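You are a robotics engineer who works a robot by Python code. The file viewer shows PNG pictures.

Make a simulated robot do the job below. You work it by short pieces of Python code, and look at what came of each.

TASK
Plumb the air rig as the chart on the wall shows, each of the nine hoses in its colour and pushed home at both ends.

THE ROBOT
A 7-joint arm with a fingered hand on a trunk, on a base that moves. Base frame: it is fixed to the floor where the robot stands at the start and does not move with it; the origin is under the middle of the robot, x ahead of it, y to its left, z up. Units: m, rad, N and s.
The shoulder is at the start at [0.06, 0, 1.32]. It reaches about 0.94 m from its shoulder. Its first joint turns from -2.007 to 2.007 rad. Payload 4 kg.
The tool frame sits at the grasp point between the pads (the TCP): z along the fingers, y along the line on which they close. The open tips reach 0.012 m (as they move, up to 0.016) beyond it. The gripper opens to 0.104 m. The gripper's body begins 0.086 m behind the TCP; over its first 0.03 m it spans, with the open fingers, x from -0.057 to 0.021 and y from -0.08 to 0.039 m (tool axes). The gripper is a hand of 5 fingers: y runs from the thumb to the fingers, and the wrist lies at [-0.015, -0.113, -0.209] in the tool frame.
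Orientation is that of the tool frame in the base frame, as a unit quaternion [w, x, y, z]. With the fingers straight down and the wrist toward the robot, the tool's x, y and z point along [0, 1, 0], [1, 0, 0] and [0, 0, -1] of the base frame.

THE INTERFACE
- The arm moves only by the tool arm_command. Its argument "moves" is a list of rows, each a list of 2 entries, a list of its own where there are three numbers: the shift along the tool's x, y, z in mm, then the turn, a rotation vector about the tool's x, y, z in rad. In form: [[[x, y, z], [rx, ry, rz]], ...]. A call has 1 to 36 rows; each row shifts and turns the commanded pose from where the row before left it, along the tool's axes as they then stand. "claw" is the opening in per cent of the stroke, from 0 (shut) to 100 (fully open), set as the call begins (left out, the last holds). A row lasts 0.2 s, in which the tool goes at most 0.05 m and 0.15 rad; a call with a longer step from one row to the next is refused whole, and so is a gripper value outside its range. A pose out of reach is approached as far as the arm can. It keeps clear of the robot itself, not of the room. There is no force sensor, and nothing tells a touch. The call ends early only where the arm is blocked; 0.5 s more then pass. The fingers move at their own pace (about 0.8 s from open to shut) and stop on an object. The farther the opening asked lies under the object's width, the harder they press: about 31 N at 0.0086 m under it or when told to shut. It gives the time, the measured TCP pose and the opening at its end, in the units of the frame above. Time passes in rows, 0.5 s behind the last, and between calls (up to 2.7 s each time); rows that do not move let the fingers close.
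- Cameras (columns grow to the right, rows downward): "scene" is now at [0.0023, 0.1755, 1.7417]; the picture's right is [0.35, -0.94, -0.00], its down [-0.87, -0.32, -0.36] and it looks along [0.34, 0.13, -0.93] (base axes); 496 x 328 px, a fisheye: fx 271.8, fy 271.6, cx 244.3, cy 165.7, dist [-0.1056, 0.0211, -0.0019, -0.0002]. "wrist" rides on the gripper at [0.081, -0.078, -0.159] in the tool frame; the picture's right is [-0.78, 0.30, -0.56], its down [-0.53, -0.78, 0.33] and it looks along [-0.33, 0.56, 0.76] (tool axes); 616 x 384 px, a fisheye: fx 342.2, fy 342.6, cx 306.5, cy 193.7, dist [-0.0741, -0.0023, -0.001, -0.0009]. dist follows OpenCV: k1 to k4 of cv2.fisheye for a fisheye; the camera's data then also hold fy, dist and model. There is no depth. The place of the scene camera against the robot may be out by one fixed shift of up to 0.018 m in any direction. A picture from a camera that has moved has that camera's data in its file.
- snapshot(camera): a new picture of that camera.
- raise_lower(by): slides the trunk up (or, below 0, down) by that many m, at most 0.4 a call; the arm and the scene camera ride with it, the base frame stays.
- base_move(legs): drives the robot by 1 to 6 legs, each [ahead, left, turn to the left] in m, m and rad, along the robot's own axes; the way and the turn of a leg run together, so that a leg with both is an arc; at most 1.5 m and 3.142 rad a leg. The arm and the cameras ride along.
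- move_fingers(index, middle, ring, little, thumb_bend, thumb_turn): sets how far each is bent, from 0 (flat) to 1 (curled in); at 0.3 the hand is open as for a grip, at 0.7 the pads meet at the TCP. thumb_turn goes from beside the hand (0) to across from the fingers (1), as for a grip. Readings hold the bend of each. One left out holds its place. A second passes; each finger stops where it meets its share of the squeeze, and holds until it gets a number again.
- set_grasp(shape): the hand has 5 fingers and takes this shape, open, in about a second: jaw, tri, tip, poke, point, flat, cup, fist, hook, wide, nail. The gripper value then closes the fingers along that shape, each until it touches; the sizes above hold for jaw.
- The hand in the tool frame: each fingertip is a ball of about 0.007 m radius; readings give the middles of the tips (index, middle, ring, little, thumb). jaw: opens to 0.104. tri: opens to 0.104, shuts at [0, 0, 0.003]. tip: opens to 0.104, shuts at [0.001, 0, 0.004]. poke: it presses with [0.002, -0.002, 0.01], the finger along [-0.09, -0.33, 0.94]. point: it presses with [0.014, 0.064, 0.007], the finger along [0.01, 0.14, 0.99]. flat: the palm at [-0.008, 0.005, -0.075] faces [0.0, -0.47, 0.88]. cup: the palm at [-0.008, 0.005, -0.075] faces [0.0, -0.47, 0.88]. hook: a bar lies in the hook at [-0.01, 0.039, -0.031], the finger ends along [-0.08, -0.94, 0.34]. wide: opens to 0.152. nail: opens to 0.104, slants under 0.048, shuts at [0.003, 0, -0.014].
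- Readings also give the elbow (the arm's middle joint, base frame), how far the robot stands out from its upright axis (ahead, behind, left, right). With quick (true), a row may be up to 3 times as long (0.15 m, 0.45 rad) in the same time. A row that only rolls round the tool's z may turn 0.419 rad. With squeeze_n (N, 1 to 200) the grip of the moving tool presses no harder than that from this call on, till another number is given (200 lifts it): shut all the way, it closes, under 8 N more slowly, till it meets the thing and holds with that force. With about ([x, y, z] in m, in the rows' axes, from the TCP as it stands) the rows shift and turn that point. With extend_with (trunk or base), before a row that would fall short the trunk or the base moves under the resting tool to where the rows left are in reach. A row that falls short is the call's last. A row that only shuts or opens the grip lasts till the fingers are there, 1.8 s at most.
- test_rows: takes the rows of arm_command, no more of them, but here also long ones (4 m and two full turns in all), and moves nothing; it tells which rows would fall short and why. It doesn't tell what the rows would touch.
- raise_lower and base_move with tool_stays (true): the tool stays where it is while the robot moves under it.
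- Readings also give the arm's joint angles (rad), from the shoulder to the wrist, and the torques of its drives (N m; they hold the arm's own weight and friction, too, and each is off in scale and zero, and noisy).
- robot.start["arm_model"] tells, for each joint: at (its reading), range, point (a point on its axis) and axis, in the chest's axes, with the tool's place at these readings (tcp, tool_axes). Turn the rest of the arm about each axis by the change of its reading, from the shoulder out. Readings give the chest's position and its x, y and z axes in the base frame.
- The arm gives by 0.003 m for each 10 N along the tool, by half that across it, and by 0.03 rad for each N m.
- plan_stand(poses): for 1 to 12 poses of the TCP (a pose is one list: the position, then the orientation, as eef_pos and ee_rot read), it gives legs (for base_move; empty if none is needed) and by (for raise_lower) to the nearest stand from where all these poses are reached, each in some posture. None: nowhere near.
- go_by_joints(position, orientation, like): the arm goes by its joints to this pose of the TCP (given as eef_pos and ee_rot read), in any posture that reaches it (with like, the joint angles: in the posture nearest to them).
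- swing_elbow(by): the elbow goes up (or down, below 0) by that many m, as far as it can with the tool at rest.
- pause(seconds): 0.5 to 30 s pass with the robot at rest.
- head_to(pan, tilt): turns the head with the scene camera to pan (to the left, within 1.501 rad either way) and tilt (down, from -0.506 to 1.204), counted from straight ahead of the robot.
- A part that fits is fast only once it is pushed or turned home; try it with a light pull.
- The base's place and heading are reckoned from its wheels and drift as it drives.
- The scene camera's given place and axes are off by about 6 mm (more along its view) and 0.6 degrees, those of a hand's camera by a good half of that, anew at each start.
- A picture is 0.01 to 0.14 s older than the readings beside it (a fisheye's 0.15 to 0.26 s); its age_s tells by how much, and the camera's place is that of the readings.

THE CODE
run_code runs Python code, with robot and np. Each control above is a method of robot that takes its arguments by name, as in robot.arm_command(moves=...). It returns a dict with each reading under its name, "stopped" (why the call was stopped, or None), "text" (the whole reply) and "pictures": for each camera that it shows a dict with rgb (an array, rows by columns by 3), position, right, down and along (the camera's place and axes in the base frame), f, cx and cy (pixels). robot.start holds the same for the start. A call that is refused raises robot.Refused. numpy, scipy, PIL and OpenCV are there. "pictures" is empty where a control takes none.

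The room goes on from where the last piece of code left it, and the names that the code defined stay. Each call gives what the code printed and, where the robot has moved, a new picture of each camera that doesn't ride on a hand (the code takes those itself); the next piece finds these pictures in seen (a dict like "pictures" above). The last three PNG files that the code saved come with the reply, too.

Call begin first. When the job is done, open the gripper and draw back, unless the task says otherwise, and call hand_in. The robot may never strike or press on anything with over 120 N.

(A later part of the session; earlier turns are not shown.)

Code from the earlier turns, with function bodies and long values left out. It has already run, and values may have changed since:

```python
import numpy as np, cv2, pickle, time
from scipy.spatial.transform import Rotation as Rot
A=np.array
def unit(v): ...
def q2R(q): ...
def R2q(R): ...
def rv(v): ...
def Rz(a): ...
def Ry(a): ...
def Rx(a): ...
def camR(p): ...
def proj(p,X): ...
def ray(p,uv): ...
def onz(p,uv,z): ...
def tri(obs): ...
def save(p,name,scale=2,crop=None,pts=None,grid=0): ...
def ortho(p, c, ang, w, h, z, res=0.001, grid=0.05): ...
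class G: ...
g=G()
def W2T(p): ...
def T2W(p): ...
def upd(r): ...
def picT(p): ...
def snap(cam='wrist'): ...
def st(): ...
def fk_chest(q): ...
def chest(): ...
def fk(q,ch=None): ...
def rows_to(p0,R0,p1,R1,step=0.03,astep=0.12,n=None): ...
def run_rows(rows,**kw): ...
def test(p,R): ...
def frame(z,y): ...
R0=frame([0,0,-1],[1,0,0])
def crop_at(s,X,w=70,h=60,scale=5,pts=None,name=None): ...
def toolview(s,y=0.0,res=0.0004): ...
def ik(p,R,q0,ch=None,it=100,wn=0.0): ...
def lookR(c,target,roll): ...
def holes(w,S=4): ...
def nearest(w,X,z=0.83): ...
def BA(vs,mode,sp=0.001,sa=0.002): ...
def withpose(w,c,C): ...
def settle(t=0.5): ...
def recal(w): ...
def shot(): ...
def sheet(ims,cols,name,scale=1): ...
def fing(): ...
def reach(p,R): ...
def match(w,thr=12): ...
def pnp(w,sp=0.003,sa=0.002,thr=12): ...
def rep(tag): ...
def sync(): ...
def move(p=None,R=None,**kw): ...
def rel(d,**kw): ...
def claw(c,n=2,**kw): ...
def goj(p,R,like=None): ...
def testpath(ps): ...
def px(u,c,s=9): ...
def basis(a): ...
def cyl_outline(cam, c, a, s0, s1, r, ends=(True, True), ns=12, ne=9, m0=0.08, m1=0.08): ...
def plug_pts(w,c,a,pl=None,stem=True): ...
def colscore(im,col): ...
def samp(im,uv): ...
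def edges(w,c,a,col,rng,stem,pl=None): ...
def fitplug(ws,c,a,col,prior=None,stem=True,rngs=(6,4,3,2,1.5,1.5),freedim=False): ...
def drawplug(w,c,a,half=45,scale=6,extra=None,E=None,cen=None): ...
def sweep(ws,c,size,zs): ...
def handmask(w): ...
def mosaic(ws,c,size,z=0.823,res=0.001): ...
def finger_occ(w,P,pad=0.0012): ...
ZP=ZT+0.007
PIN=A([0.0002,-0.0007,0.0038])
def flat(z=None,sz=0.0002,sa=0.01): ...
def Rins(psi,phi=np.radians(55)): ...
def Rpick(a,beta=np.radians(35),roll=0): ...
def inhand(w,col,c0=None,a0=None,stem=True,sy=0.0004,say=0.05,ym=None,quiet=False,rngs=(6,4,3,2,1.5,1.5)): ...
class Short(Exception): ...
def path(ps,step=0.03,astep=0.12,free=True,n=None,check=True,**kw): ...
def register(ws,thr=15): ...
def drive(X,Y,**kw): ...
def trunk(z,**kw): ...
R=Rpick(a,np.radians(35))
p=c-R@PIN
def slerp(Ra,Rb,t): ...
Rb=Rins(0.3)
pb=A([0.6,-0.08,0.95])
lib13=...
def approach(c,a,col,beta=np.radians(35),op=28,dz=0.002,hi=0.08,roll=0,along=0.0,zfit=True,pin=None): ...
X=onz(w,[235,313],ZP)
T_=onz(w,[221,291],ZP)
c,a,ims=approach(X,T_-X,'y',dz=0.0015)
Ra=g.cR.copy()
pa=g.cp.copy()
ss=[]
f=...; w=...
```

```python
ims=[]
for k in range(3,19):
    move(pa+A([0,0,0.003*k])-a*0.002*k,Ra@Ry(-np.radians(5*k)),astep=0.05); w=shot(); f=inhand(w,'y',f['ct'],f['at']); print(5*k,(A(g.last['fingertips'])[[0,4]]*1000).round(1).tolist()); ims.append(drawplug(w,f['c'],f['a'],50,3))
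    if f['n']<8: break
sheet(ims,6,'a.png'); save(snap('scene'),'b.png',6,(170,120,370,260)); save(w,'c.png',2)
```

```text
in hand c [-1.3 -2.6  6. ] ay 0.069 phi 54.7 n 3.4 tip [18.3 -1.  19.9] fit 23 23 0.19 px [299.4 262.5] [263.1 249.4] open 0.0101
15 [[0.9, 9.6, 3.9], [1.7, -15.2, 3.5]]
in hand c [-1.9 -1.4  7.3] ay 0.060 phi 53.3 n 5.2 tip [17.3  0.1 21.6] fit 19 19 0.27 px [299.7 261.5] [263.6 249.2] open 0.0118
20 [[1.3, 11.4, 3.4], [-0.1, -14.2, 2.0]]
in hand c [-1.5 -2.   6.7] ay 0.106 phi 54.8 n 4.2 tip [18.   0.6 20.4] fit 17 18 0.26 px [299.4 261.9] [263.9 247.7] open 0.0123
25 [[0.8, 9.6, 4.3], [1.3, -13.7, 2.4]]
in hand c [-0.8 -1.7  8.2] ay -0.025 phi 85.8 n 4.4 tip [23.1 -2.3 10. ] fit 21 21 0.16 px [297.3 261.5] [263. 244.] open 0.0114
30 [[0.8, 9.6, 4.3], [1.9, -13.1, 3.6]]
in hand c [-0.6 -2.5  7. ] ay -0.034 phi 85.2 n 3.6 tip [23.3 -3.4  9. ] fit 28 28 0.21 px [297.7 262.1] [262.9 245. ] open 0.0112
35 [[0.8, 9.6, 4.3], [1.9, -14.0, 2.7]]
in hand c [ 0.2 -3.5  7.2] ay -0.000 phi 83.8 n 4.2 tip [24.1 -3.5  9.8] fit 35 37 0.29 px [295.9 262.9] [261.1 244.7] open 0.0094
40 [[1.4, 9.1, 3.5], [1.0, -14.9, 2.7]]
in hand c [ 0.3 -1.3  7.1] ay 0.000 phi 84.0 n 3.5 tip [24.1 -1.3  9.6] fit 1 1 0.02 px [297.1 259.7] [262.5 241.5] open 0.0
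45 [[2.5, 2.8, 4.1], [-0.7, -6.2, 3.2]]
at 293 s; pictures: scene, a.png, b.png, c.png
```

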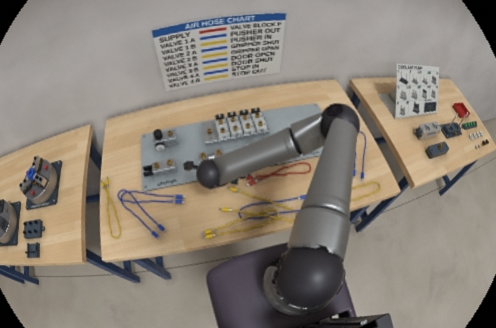

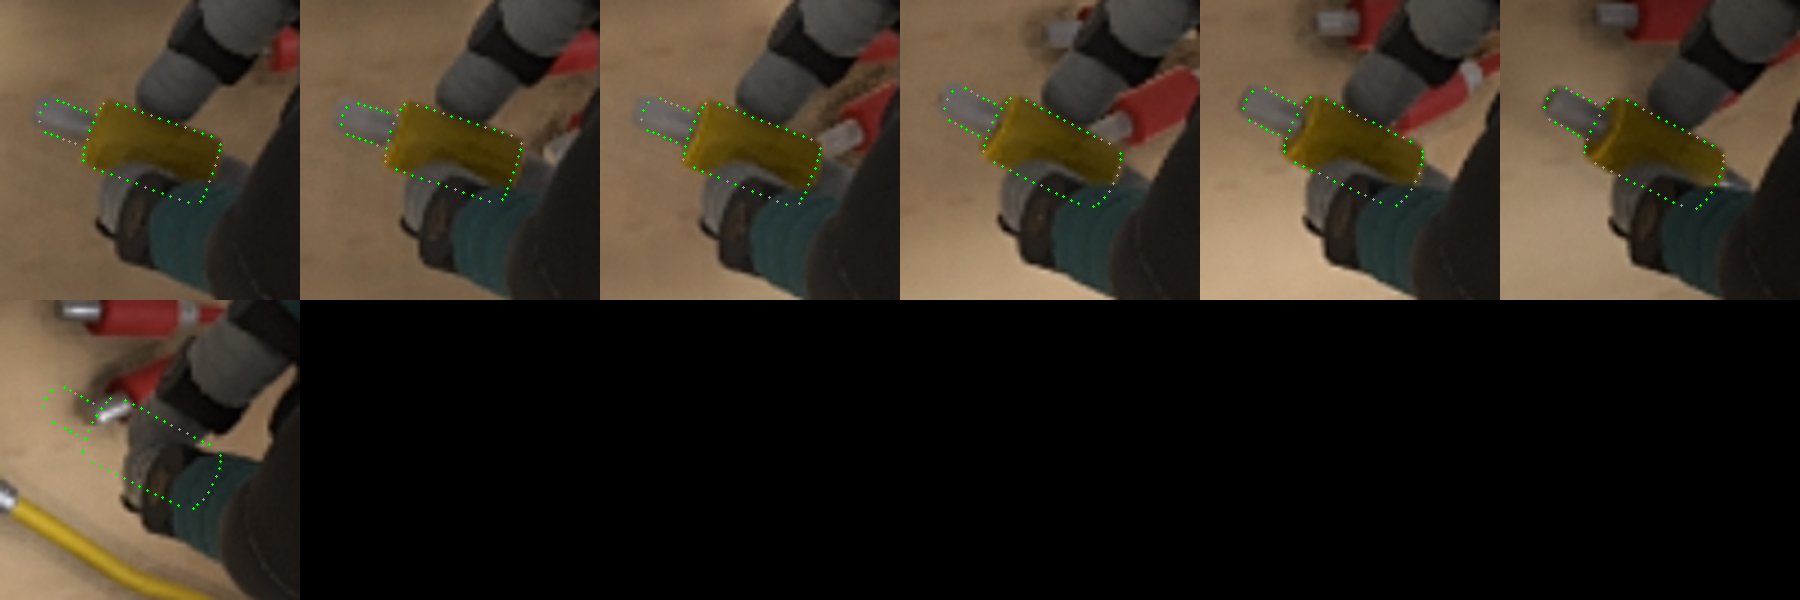

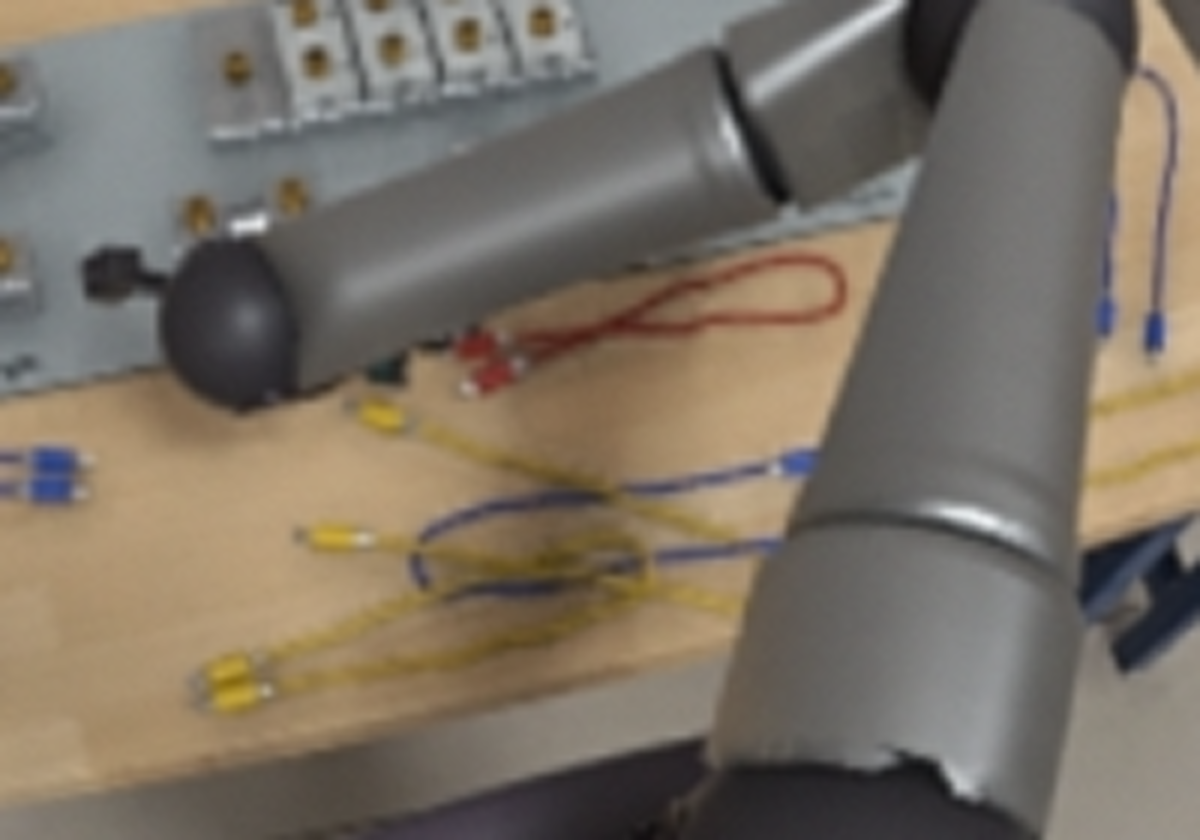

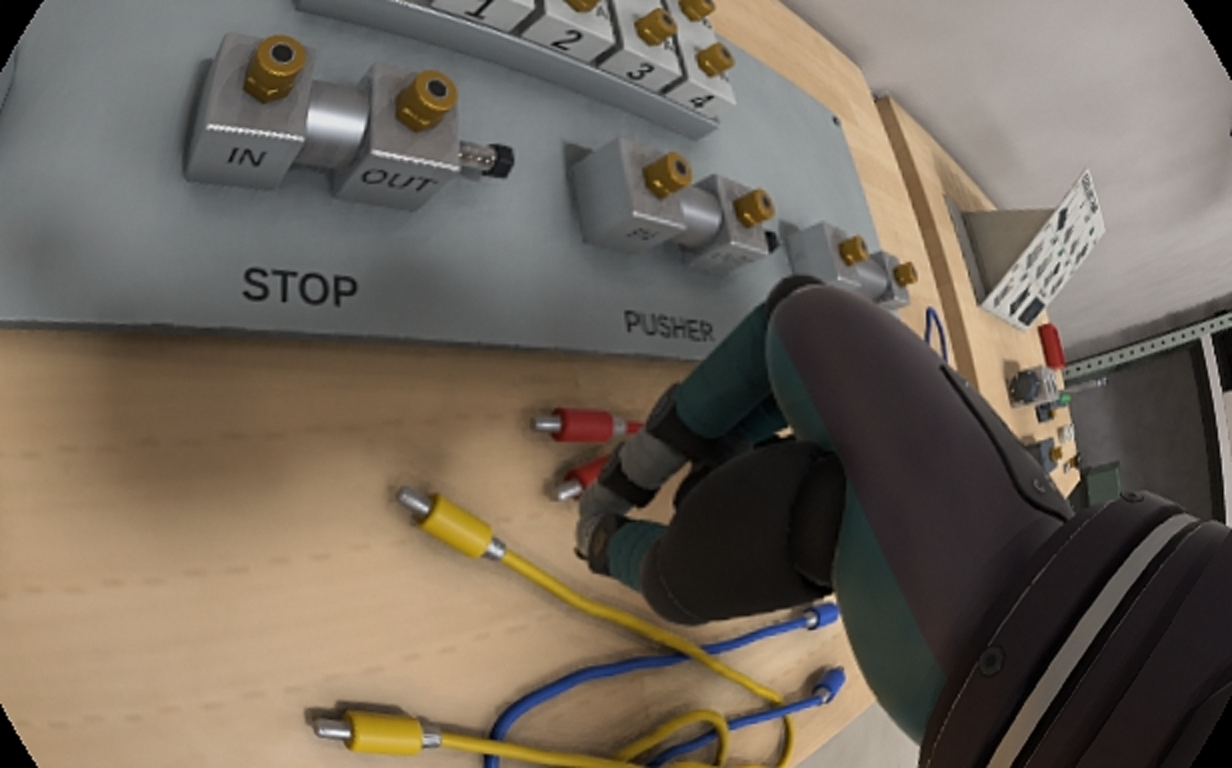

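```python
X=onz(w,[229,263],ZP); T_=onz(w,[200,247],ZP); print(X,T_)
upd(robot.set_grasp(shape='tri')); claw(30)
PIN3=A([-0.0003,-0.0005,0.0036])
c,a,ims=approach(X,T_-X,'y',beta=0,dz=0.004,pin=PIN3,op=30)
p=c-g.cR@PIN3
for dz in [0.003,0.002,0.001,0.0,-0.001]:
    move(p+[0,0,dz],None,free=False); settle(); print(dz,(g.p-p)*1000,g.last['joint torques'],(A(g.last['fingertips'])[[0,1,4]]*1000).round(1).tolist())
w=shot(); ims.append(drawplug(w,c,a,50,4)); sheet(ims,3,'a.png')
```

```text
[ 0.5718 -0.0527  0.8273] [ 0.5851 -0.0305  0.8273]
plug [ 0.5753 -0.0545  0.8275] [0.564 0.826 0.004] 47 48 0.24
plug [ 0.5754 -0.0522  0.8277] [0.564 0.826 0.004] 45 50 0.3
0.003 [-0.9609  0.7067  3.0412] [0.25, -15.93, 5.79, 2.2, -0.57, -0.51, 0.02] [[9.3, 22.7, 4.3], [-8.7, 22.5, 4.0], [-0.1, -23.6, 2.7]]
0.002 [ 0.9701 -0.1714  2.0412] [-0.01, -15.43, 5.67, 1.97, -0.58, -0.52, 0.06] [[9.3, 22.7, 4.3], [-8.7, 22.5, 4.0], [-0.1, -23.6, 2.7]]
0.001 [-0.2095  0.5825  0.2412] [0.1, -15.22, 5.21, 2.23, -0.31, -0.23, -0.02] [[9.3, 22.7, 4.3], [-8.7, 22.5, 4.0], [-0.1, -23.6, 2.7]]
0.0 [0.1978 1.0342 0.0412] [0.44, -14.84, 4.8, 2.34, -0.1, -0.23, -0.1] [[8.4, 21.2, 2.8], [-9.8, 20.9, 2.7], [-0.4, -19.2, 2.4]]
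-0.001 [0.8884 1.1863 1.6412] [0.53, -13.9, 3.56, 1.2, 0.03, -0.28, -0.09] [[9.0, 23.5, 4.2], [-9.4, 23.5, 4.3], [-0.6, -25.2, 2.9]]
at 306 s; pictures: scene, a.png
```

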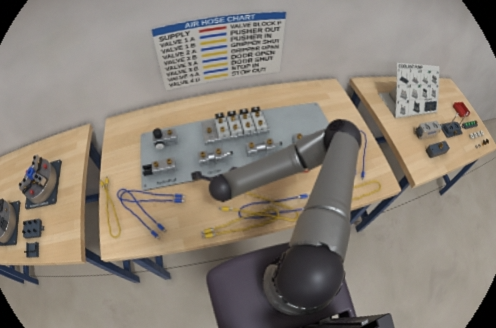

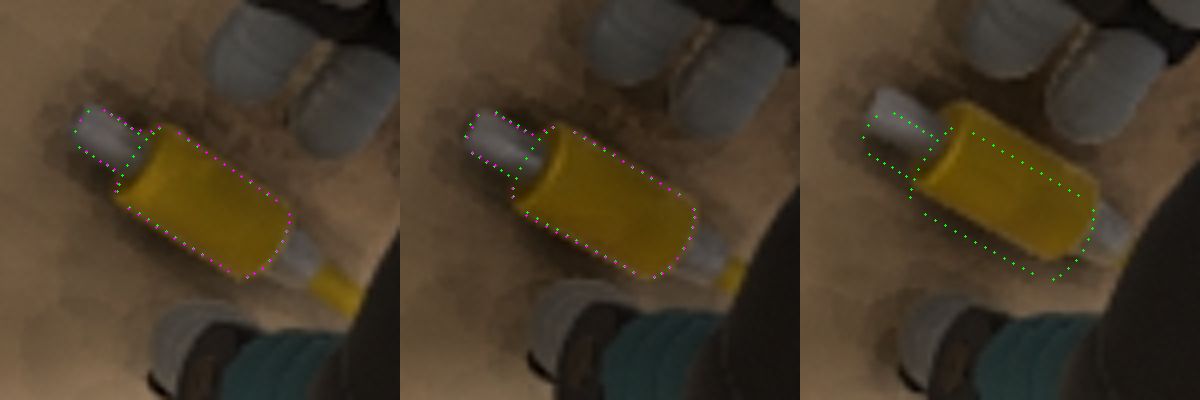

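```python
move(p+[0,0,0.0003],None,free=False)
claw(0,4,squeeze_n=20); fing(); w=shot()
f=fitplug([w],c,a,'y',flat()); print('flat fit',w['tR'].T@(f['c']-w['tp']),w['tR'].T@f['a'])
f=inhand(w,'y',PIN3,A([1,0,0.])); ims=[drawplug(w,f['c'],f['a'],50,3)]
rel([0,0,0.04],step=0.01); Ra=g.cR.copy(); pa=g.cp.copy(); ss=[]
for k in range(0,7):
    try: move(pa+A([0,0,0.012*k])-a*0.006*k,Ra@Ry(-np.radians(10*k)),astep=0.06)
    except Short as e: print(e); break
    w=shot(); f=inhand(w,'y',f['ct'],f['at']); print(10*k,(A(g.last['fingertips'])[[0,1,4]]*1000).round(1).tolist()); ims.append(drawplug(w,f['c'],f['a'],50,3))
    ss.append(save(snap('scene'),None,3,(150,120,350,260)))
    if f['n']<8: break
sheet(ims,4,'a.png'); sheet(ss,3,'b.png'); save(w,'c.png',2)
```

```text
tri open 0.0056 bend [0.69, 0.7, 0.96, 0.97, 0.67, 1.0] [[9.7, 7.3, 4.1], [-8.4, 7.3, 3.9], [0.2, -17.7, 4.6]]
flat fit [-0.0004 -0.0055  0.0049] [ 0.9993 -0.037   0.0021]
in hand c [-0.7 -5.3  5.3] ay -0.044 phi 90.9 n 1.7 tip [23.3 -6.3  4.9] fit 29 31 0.24 px [297.9 265.6] [264.3 247.8] open 0.0032
in hand c [ 4.2 -4.5  6.7] ay -0.038 phi 97.9 n 3.5 tip [28.  -5.4  3.4] fit 24 24 0.17 px [290.5 261.2] [259.2 241.9] open 0.0045
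0 [[8.1, 6.4, 4.2], [-10.0, 7.4, 3.8], [1.8, -16.0, 1.9]]
in hand c [4.3 0.3 6.7] ay -0.000 phi 97.9 n 4.8 tip [28.1  0.3  3.4] fit 0 0 9 px [292.9 254.1] [262.6 233.2] open 0.0
10 [[10.3, -0.3, 3.5], [-10.2, 0.2, 1.9], [0.1, 0.2, -0.1]]
at 315 s; pictures: scene, a.png, b.png, c.png
```

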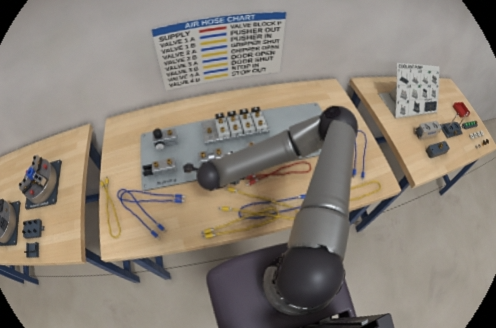

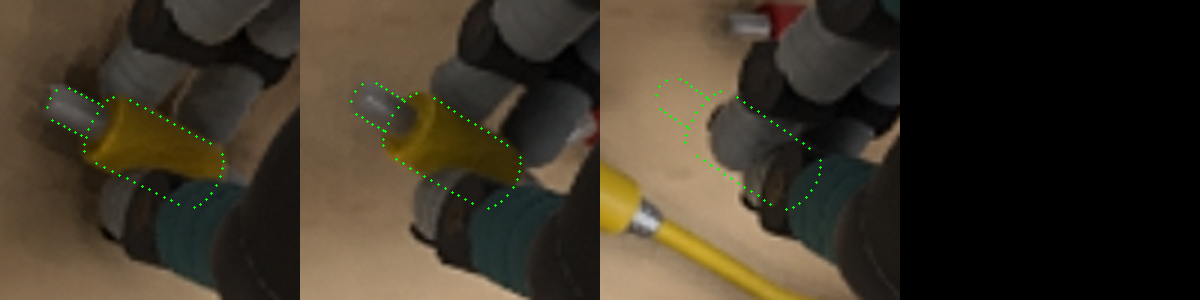

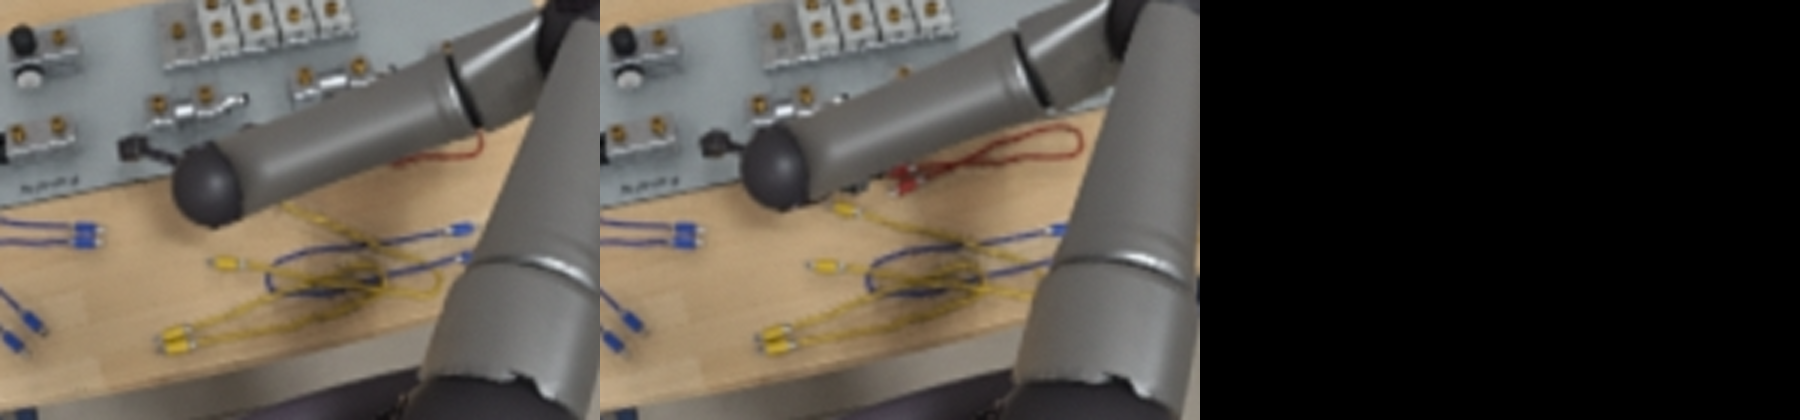

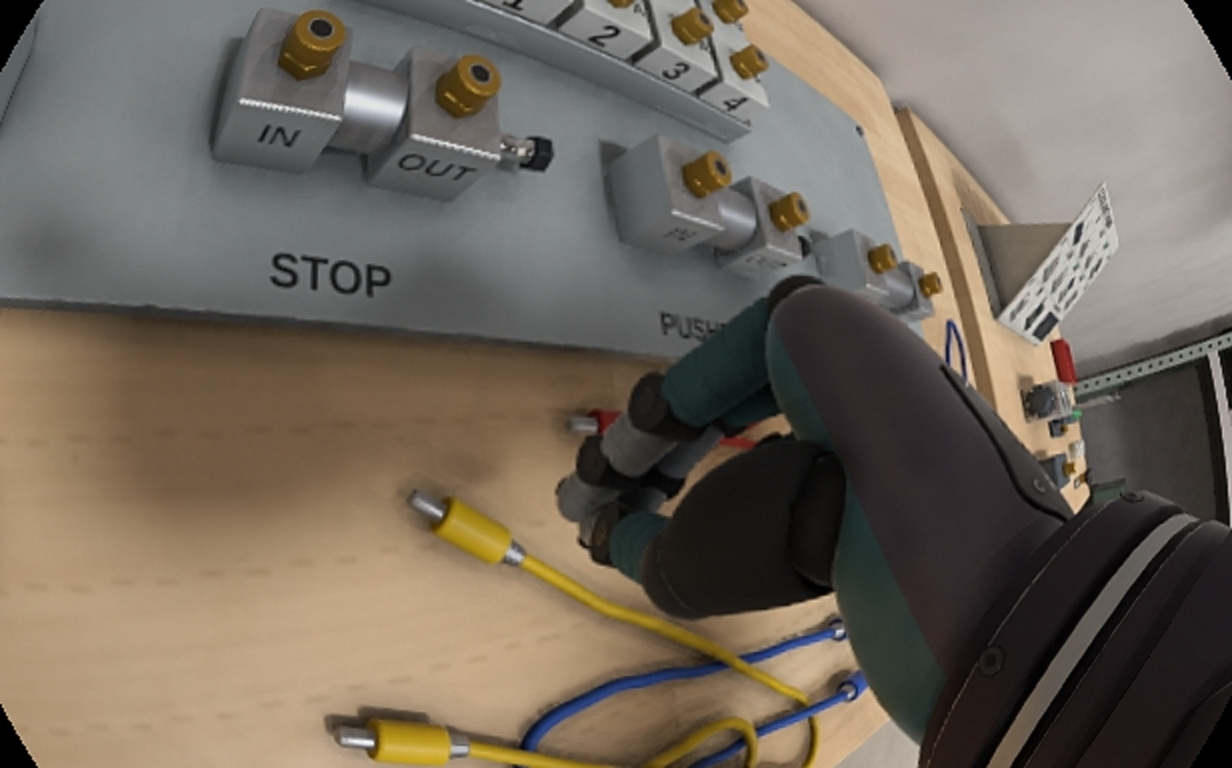

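```python
upd(robot.set_grasp(shape='tip')); sync()
move([0.55,0.0,1.1],Rz(0.5)@R0)
def mf(**kw):
    r=upd(robot.move_fingers(**{k:float(v) for k,v in kw.items()})); return r
def tipsmm(): return (A(g.last['fingertips'])*1000).round(0).astype(int).tolist()
mf(thumb_bend=0.2)
FP={}
for b in [0,0.1,0.2,0.3,0.4,0.5,0.6,0.65,0.7,0.75,0.8,0.85,0.9,0.95,1.0]:
    mf(index=b,middle=b,ring=b,little=b); FP[b]=A(g.last['fingertips']); print(b,g.last['shape'],g.last['bend'],tipsmm())
mf(index=0.2,middle=0.2,ring=0.2,little=0.2)
for tt in [1.0,0.8,0.6]:
  for b in [0.3,0.5,0.6,0.7,0.8,0.9,1.0]:
    mf(thumb_bend=b,thumb_turn=tt); print(tt,b,g.last['bend'][4:],tipsmm()[4])
mf(thumb_bend=0.3,thumb_turn=1.0)
```

```text
0 fingers [0.24, 0.77, 0.81, 0.83, 0.16, 0.97] [[9, 66, 0], [-10, 9, -22], [-27, 1, -33], [-37, -1, -41], [-2, -67, -2]]
0.1 fingers [0.21, 0.45, 0.58, 0.67, 0.2, 0.98] [[8, 70, -2], [-10, 44, -6], [-28, 30, -12], [-40, 21, -26], [-2, -67, -2]]
0.2 fingers [0.19, 0.28, 0.38, 0.51, 0.15, 0.98] [[8, 73, -4], [-11, 64, 1], [-28, 51, -5], [-41, 37, -19], [-1, -68, -2]]
0.3 fingers [0.31, 0.3, 0.31, 0.47, 0.15, 0.98] [[7, 58, 3], [-11, 60, 4], [-27, 58, 0], [-40, 41, -14], [-1, -68, -2]]
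0.4 fingers [0.3, 0.4, 0.4, 0.43, 0.2, 0.98] [[6, 58, 3], [-10, 47, 4], [-28, 47, 0], [-42, 44, -13], [-1, -67, -1]]
0.5 fingers [0.34, 0.49, 0.5, 0.49, 0.2, 0.98] [[7, 53, 5], [-12, 34, 4], [-28, 34, 0], [-43, 37, -12], [-1, -67, -1]]
0.6 fingers [0.5, 0.6, 0.6, 0.6, 0.19, 0.98] [[7, 29, 7], [-11, 20, 4], [-28, 21, 0], [-43, 23, -12], [0, -68, -3]]
0.65 fingers [0.65, 0.65, 0.65, 0.65, 0.18, 0.98] [[7, 14, 3], [-11, 14, 4], [-28, 14, 1], [-44, 16, -12], [0, -68, -2]]
0.7 fingers [0.7, 0.7, 0.7, 0.7, 0.18, 0.98] [[6, 7, 4], [-11, 6, 5], [-28, 8, -1], [-44, 9, -12], [0, -68, -2]]
0.75 fingers [0.75, 0.75, 0.75, 0.75, 0.22, 1.0] [[6, -4, -4], [-10, -3, -5], [-26, -4, -9], [-38, 0, -18], [0, -68, -2]]
0.8 fingers [0.79, 0.8, 0.8, 0.8, 0.29, 1.0] [[5, -11, -14], [-10, -10, -16], [-25, -11, -19], [-36, -8, -27], [0, -68, -2]]
0.85 fingers [0.85, 0.85, 0.85, 0.85, 0.26, 1.0] [[5, -16, -25], [-8, -13, -28], [-24, -16, -31], [-34, -13, -38], [-1, -68, -2]]
0.9 fingers [0.89, 0.9, 0.9, 0.9, 0.26, 1.0] [[3, -16, -37], [-8, -13, -39], [-24, -17, -43], [-33, -15, -50], [-1, -68, -2]]
0.95 fingers [0.95, 0.95, 0.95, 0.95, 0.26, 1.0] [[5, -12, -49], [-9, -11, -49], [-23, -14, -54], [-35, -12, -59], [-1, -68, -2]]
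1.0 fingers [1.0, 1.0, 1.0, 1.0, 0.26, 1.0] [[6, -6, -58], [-9, -7, -57], [-25, -10, -62], [-37, -9, -67], [-1, -68, -2]]
1.0 0.3 [0.35, 0.98] [-1, -59, 1]
1.0 0.5 [0.47, 1.0] [0, -34, 3]
1.0 0.6 [0.61, 1.0] [0, -21, 4]
1.0 0.7 [0.73, 1.0] [0, -8, 4]
1.0 0.8 [0.91, 0.81] [5, 6, -3]
1.0 0.9 [0.96, 0.72] [14, 13, -6]
1.0 1.0 [1.0, 0.53] [27, 21, -15]
0.8 0.3 [0.32, 0.63] [49, -39, -3]
0.8 0.5 [0.33, 0.83] [28, -52, 0]
0.8 0.6 [0.33, 0.83] [27, -42, 3]
0.8 0.7 [0.34, 0.86] [24, -21, 5]
0.8 0.8 [0.86, 0.72] [25, 3, -2]
0.8 0.9 [1.0, 0.53] [30, 16, -12]
0.8 1.0 [1.0, 0.31] [33, 30, -29]
0.6 0.3 [0.32, 0.44] [73, -39, -16]
0.6 0.5 [0.33, 0.63] [57, -52, -11]
0.6 0.6 [0.33, 0.63] [55, -41, -7]
0.6 0.7 [0.33, 0.65] [51, -20, -4]
0.6 0.8 [0.86, 0.51] [45, 2, -9]
0.6 0.9 [1.0, 0.34] [43, 20, -20]
0.6 1.0 [1.0, 0.29] [37, 37, -40]
at 369 s; pictures: scene
```

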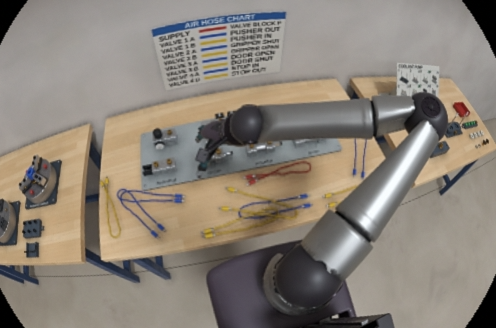

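```python
upd(robot.set_grasp(shape='tip')); sync(); claw(28,3); fing()
X=onz(w,[237,264],ZP); T_=onz(w,[207,249],ZP); print(X,T_)
c,a,ims=approach(X,T_-X,'y',beta=np.radians(15),dz=0.0005)
claw(0,4,squeeze_n=12); fing(); w=shot()
f=fitplug([w],c,a,'y',flat()); print('flat fit',w['tR'].T@(f['c']-w['tp']),w['tR'].T@f['a'])
f=inhand(w,'y',PIN,A([0.966,0,0.26])); ims=[drawplug(w,f['c'],f['a'],50,3)]
Ra=g.cR.copy(); pa=g.cp.copy(); ss=[]; S=[]
for k in range(1,6):
    try: move(pa+A([0,0.03*k,0.03*k]),Ra@Ry(np.radians(7*k)),step=0.015,astep=0.06)
    except Short as e: print(e); break
    w=shot(); f=inhand(w,'y',f['ct'],f['at']); print(k,(A(g.last['fingertips'])[[0,4]]*1000).round(1).tolist()); ims.append(drawplug(w,f['c'],f['a'],50,3))
    S.append(snap('scene')); ss.append(save(S[-1],None,3,(130,120,330,260)))
    if f['n']<8: break
sheet(ims,6,'a.png'); sheet(ss,3,'b.png'); save(w,'c.png',2)
```

```text
tip open 0.0306 bend [0.59, 0.93, 0.95, 0.96, 0.59, 1.0] [[1.4, 20.6, 3.9], [-9.2, -4.4, -47.5], [0.1, -22.0, 3.0]]
[ 0.5734 -0.0459  0.8273] [ 0.5849 -0.0237  0.8273]
plug [ 0.5726 -0.0437  0.8274] [0.51  0.86  0.007] 32 40 0.37
plug [ 0.5727 -0.045   0.8275] [0.529 0.849 0.004] 33 49 0.47
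tip open 0.0037 bend [0.67, 0.93, 0.95, 0.96, 0.61, 1.0] [[2.0, 4.2, 3.7], [-9.1, -4.5, -47.7], [-0.6, -20.6, 3.2]]
flat fit [ 0.0013 -0.0072  0.0053] [ 0.93   -0.2722  0.2471]
in hand c [ 1.6 -7.7  4.7] ay -0.079 phi 49.2 n 2.0 tip [19.8 -9.6 20.3] fit 22 30 0.43 px [294.1 267.3] [255.8 260.4] open 0.0087
in hand c [ 0.9 -5.8  5.1] ay -0.017 phi 83.5 n 1.3 tip [24.7 -6.2  7.8] fit 25 26 0.18 px [295.7 265.2] [260.  247.5] open 0.0094
1 [[1.6, 7.1, 4.4], [1.5, -19.2, 3.3]]
in hand c [-0.3 -5.2  6.3] ay -0.049 phi 79.6 n 3.0 tip [23.3 -6.3 10.6] fit 30 30 0.13 px [296.6 265.5] [259.9 249.9] open 0.0094
2 [[1.6, 7.1, 4.4], [1.3, -18.1, 2.7]]
in hand c [-0.6 -5.5  5.5] ay -0.074 phi 76.7 n 2.0 tip [22.7 -7.3 11. ] fit 36 36 0.14 px [297.5 266. ] [259.9 251.8] open 0.0093
3 [[1.6, 7.1, 4.4], [-0.3, -18.2, 3.1]]
in hand c [-0.6 -4.7  6.1] ay -0.110 phi 79.7 n 2.4 tip [22.8 -7.3 10.4] fit 35 37 0.19 px [297.4 265. ] [260.1 251.6] open 0.0083
4 [[1.6, 8.1, 4.7], [0.4, -18.1, 3.2]]
in hand c [-0.4 -5.7  5.5] ay -0.128 phi 83.5 n 2.2 tip [23.3 -8.7  8.2] fit 34 34 0.1 px [297.1 266.1] [260.3 252.6] open 0.009
5 [[1.0, 7.1, 3.7], [0.4, -18.1, 3.2]]
at 390 s; pictures: scene, a.png, b.png, c.png
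```

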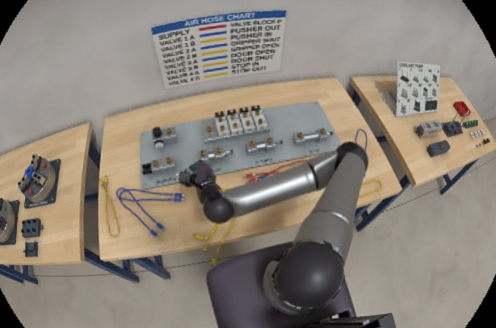

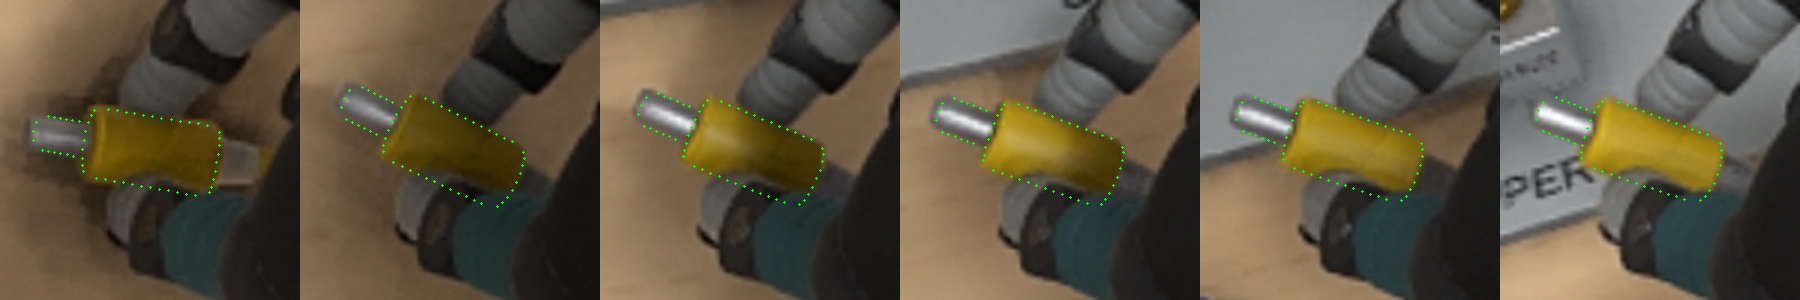

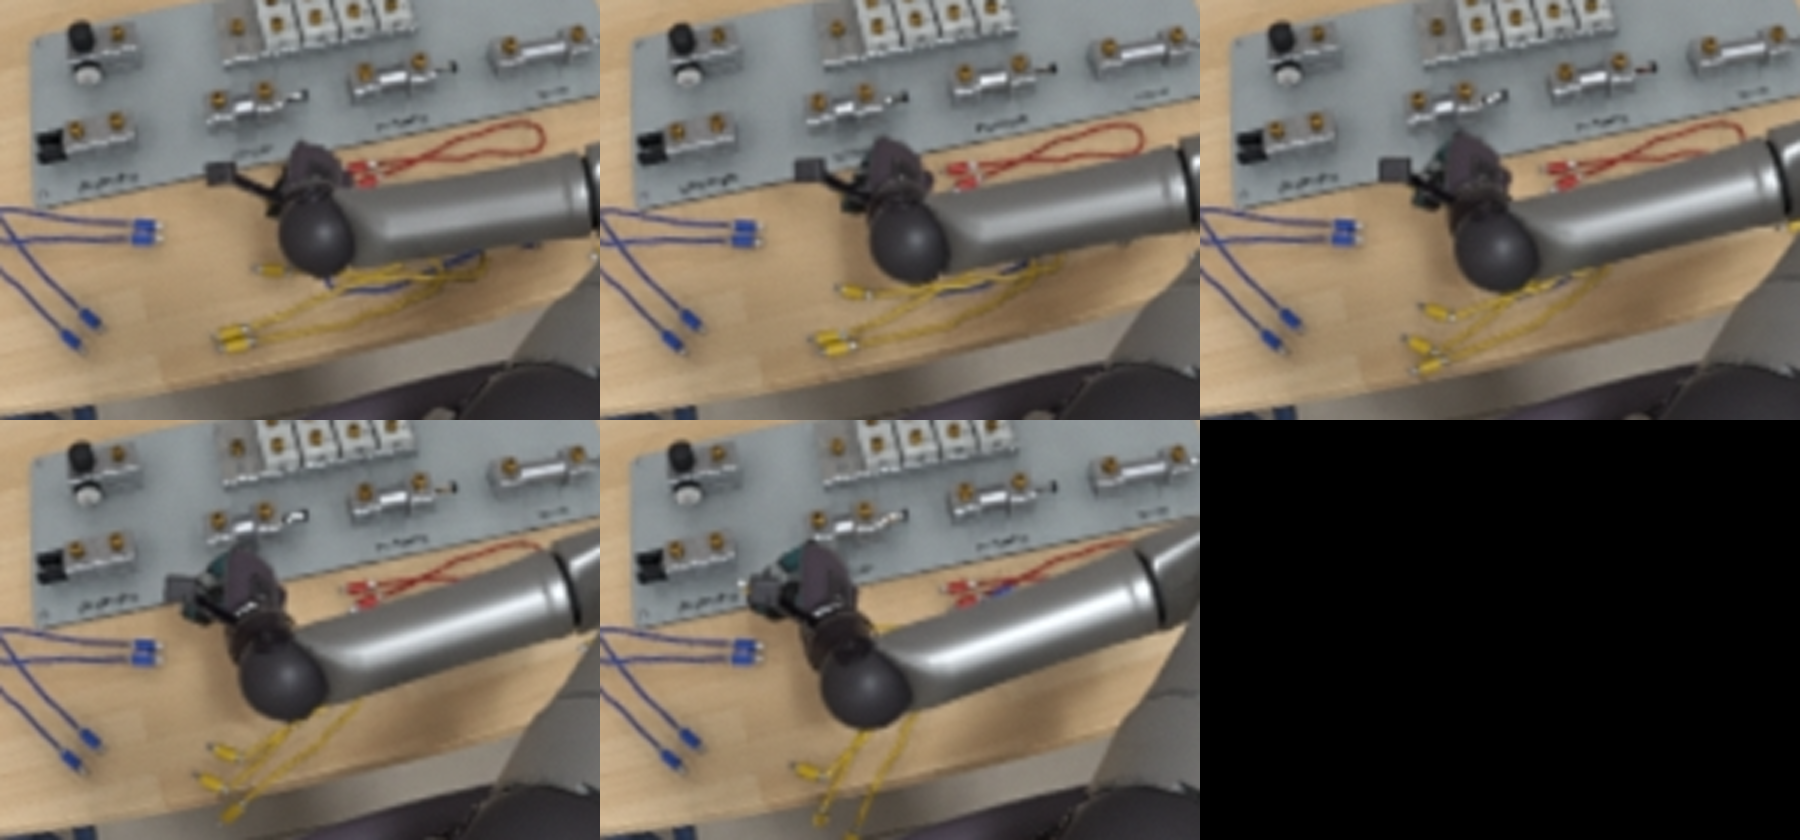

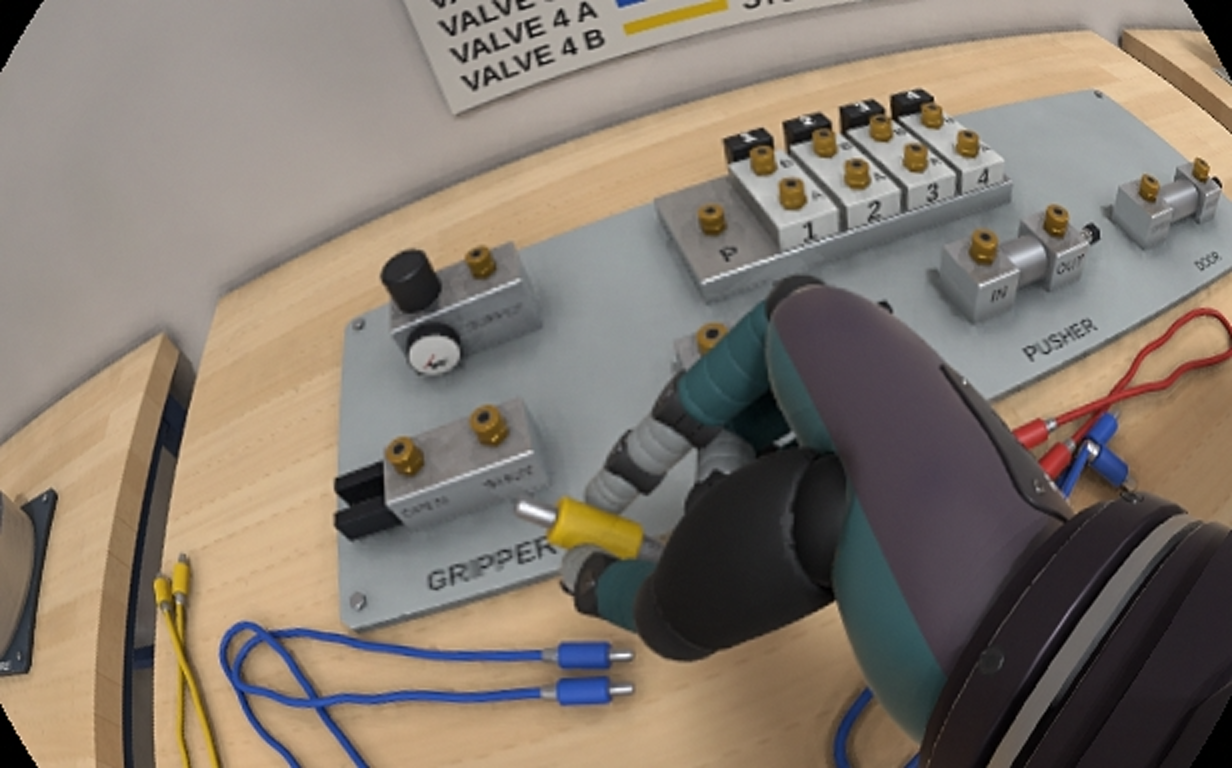

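```python
s=snap('scene'); save(s,'a.png',7,(150,130,370,270))
upd(robot.swing_elbow(by=0.15)); st()
s=snap('scene'); save(s,'b.png',7,(150,130,370,270)); fing()
```

```text
t 396.0 p [0.5719 0.1046 0.9814] x [0.34  0.542 0.768] y [ 0.849 -0.528 -0.003] z [ 0.404  0.654 -0.64 ] open 0.0079 
 q [ 0.457  1.435  0.848  2.248  0.091 -1.307  0.127] tq [0.1, -15.33, 5.43, 1.56, -0.75, -0.62, -0.09] elbow [ 0.4693 -0.2481  1.3127]
tip open 0.0079 bend [0.71, 1.0, 1.0, 1.0, 0.63, 1.0] [[2.1, 1.2, 2.9], [-9.7, -3.1, -57.4], [1.2, -11.9, 0.6]]
at 397 s; pictures: scene, a.png, b.png
```

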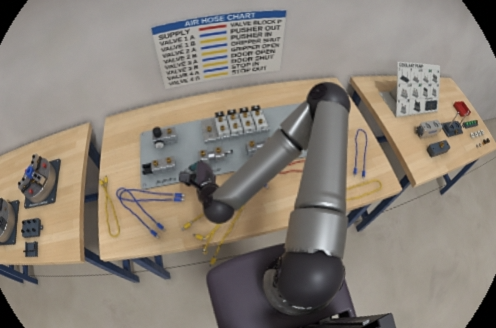

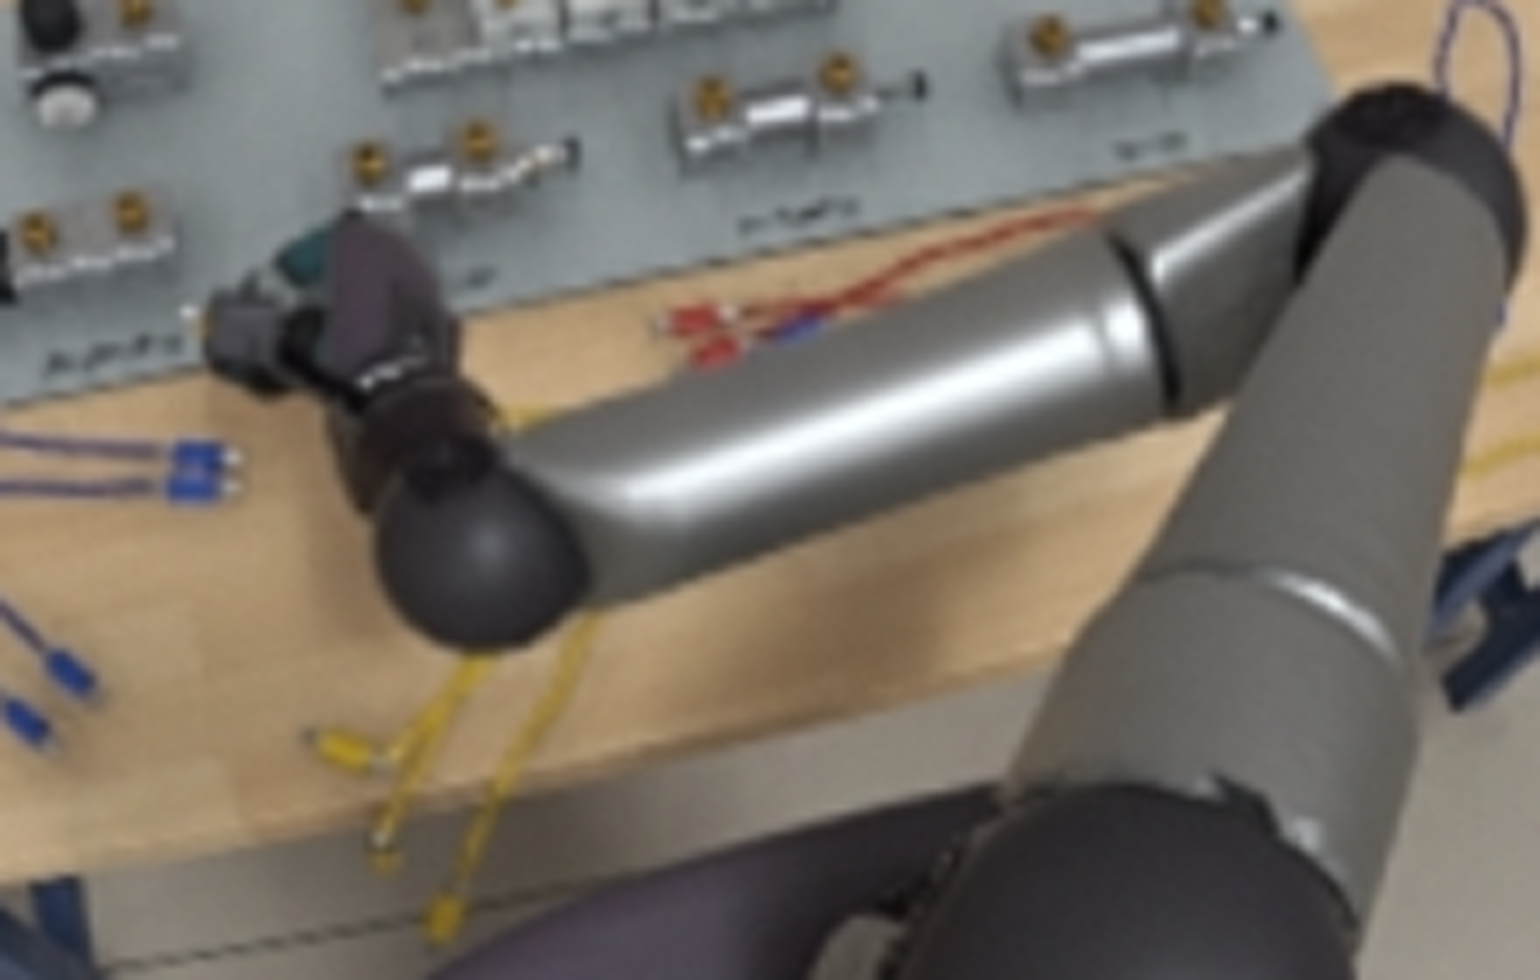

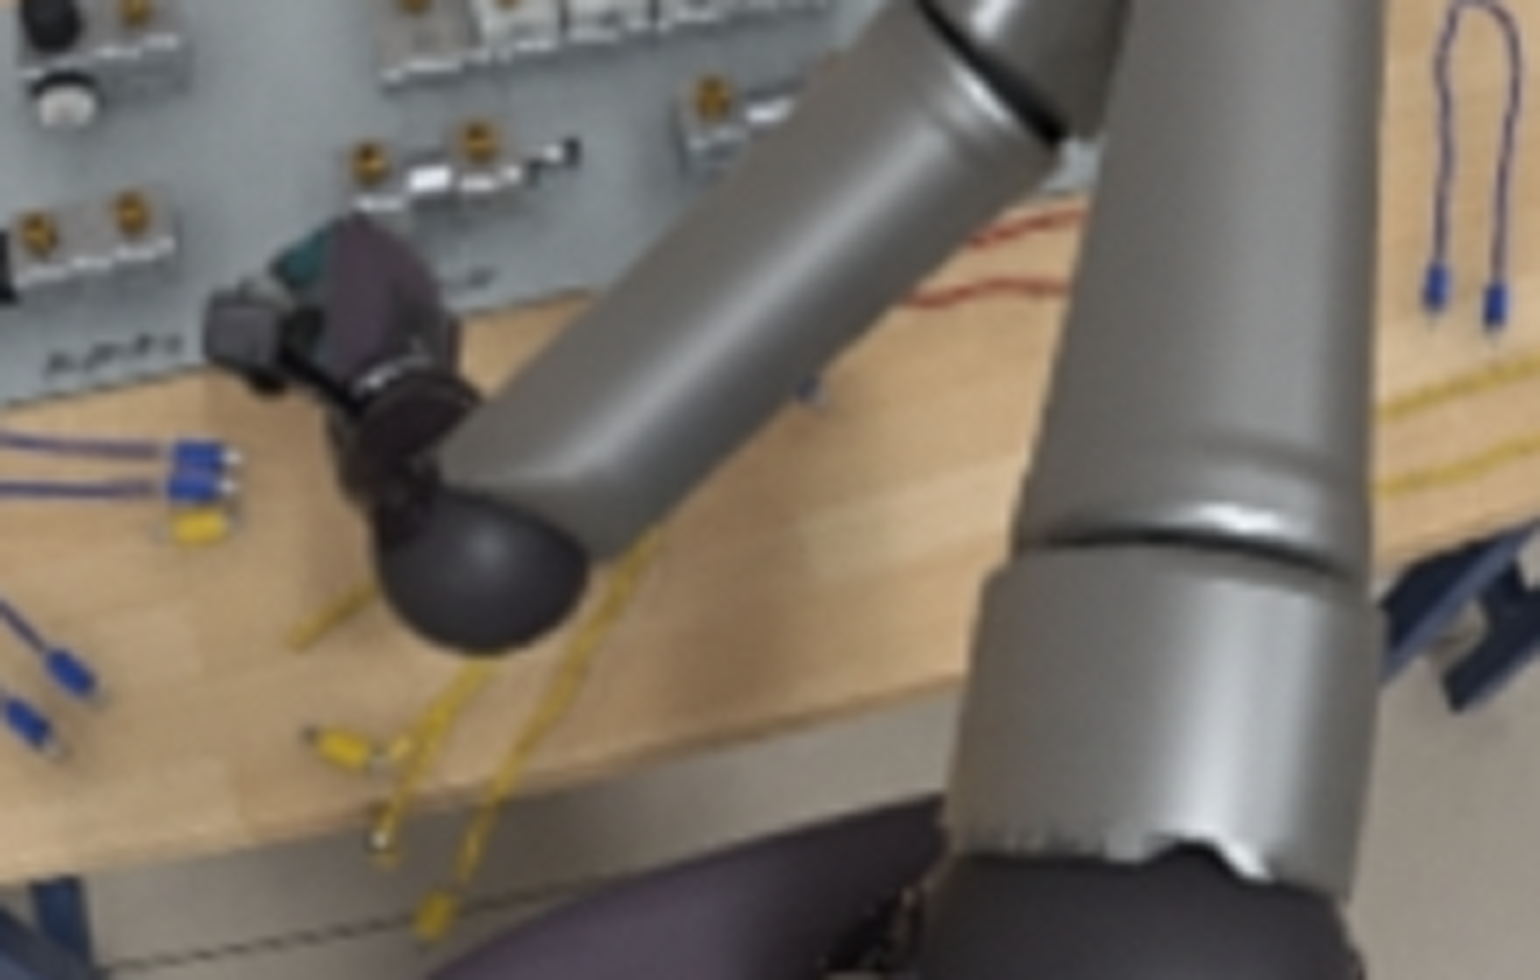

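```python
sync(); claw(30,2)
ws=[]
for P,yaw in [([0.55,0.0,1.0],0.6),([0.48,-0.1,0.98],0.3),([0.56,-0.2,0.98],0.9)]:
    try: move(P,Rz(yaw)@R0); ws.append(shot())
    except Short as e: print(e)
sheet(ws,3,'a.png'); save(mosaic(ws,(0.5,0.0),(0.6,0.44),0.825,0.0004),'b.png',1)
save(snap('scene'),'c.png',7,(150,130,370,270))
```

```text
at 408 s; pictures: scene, a.png, b.png, c.png
```

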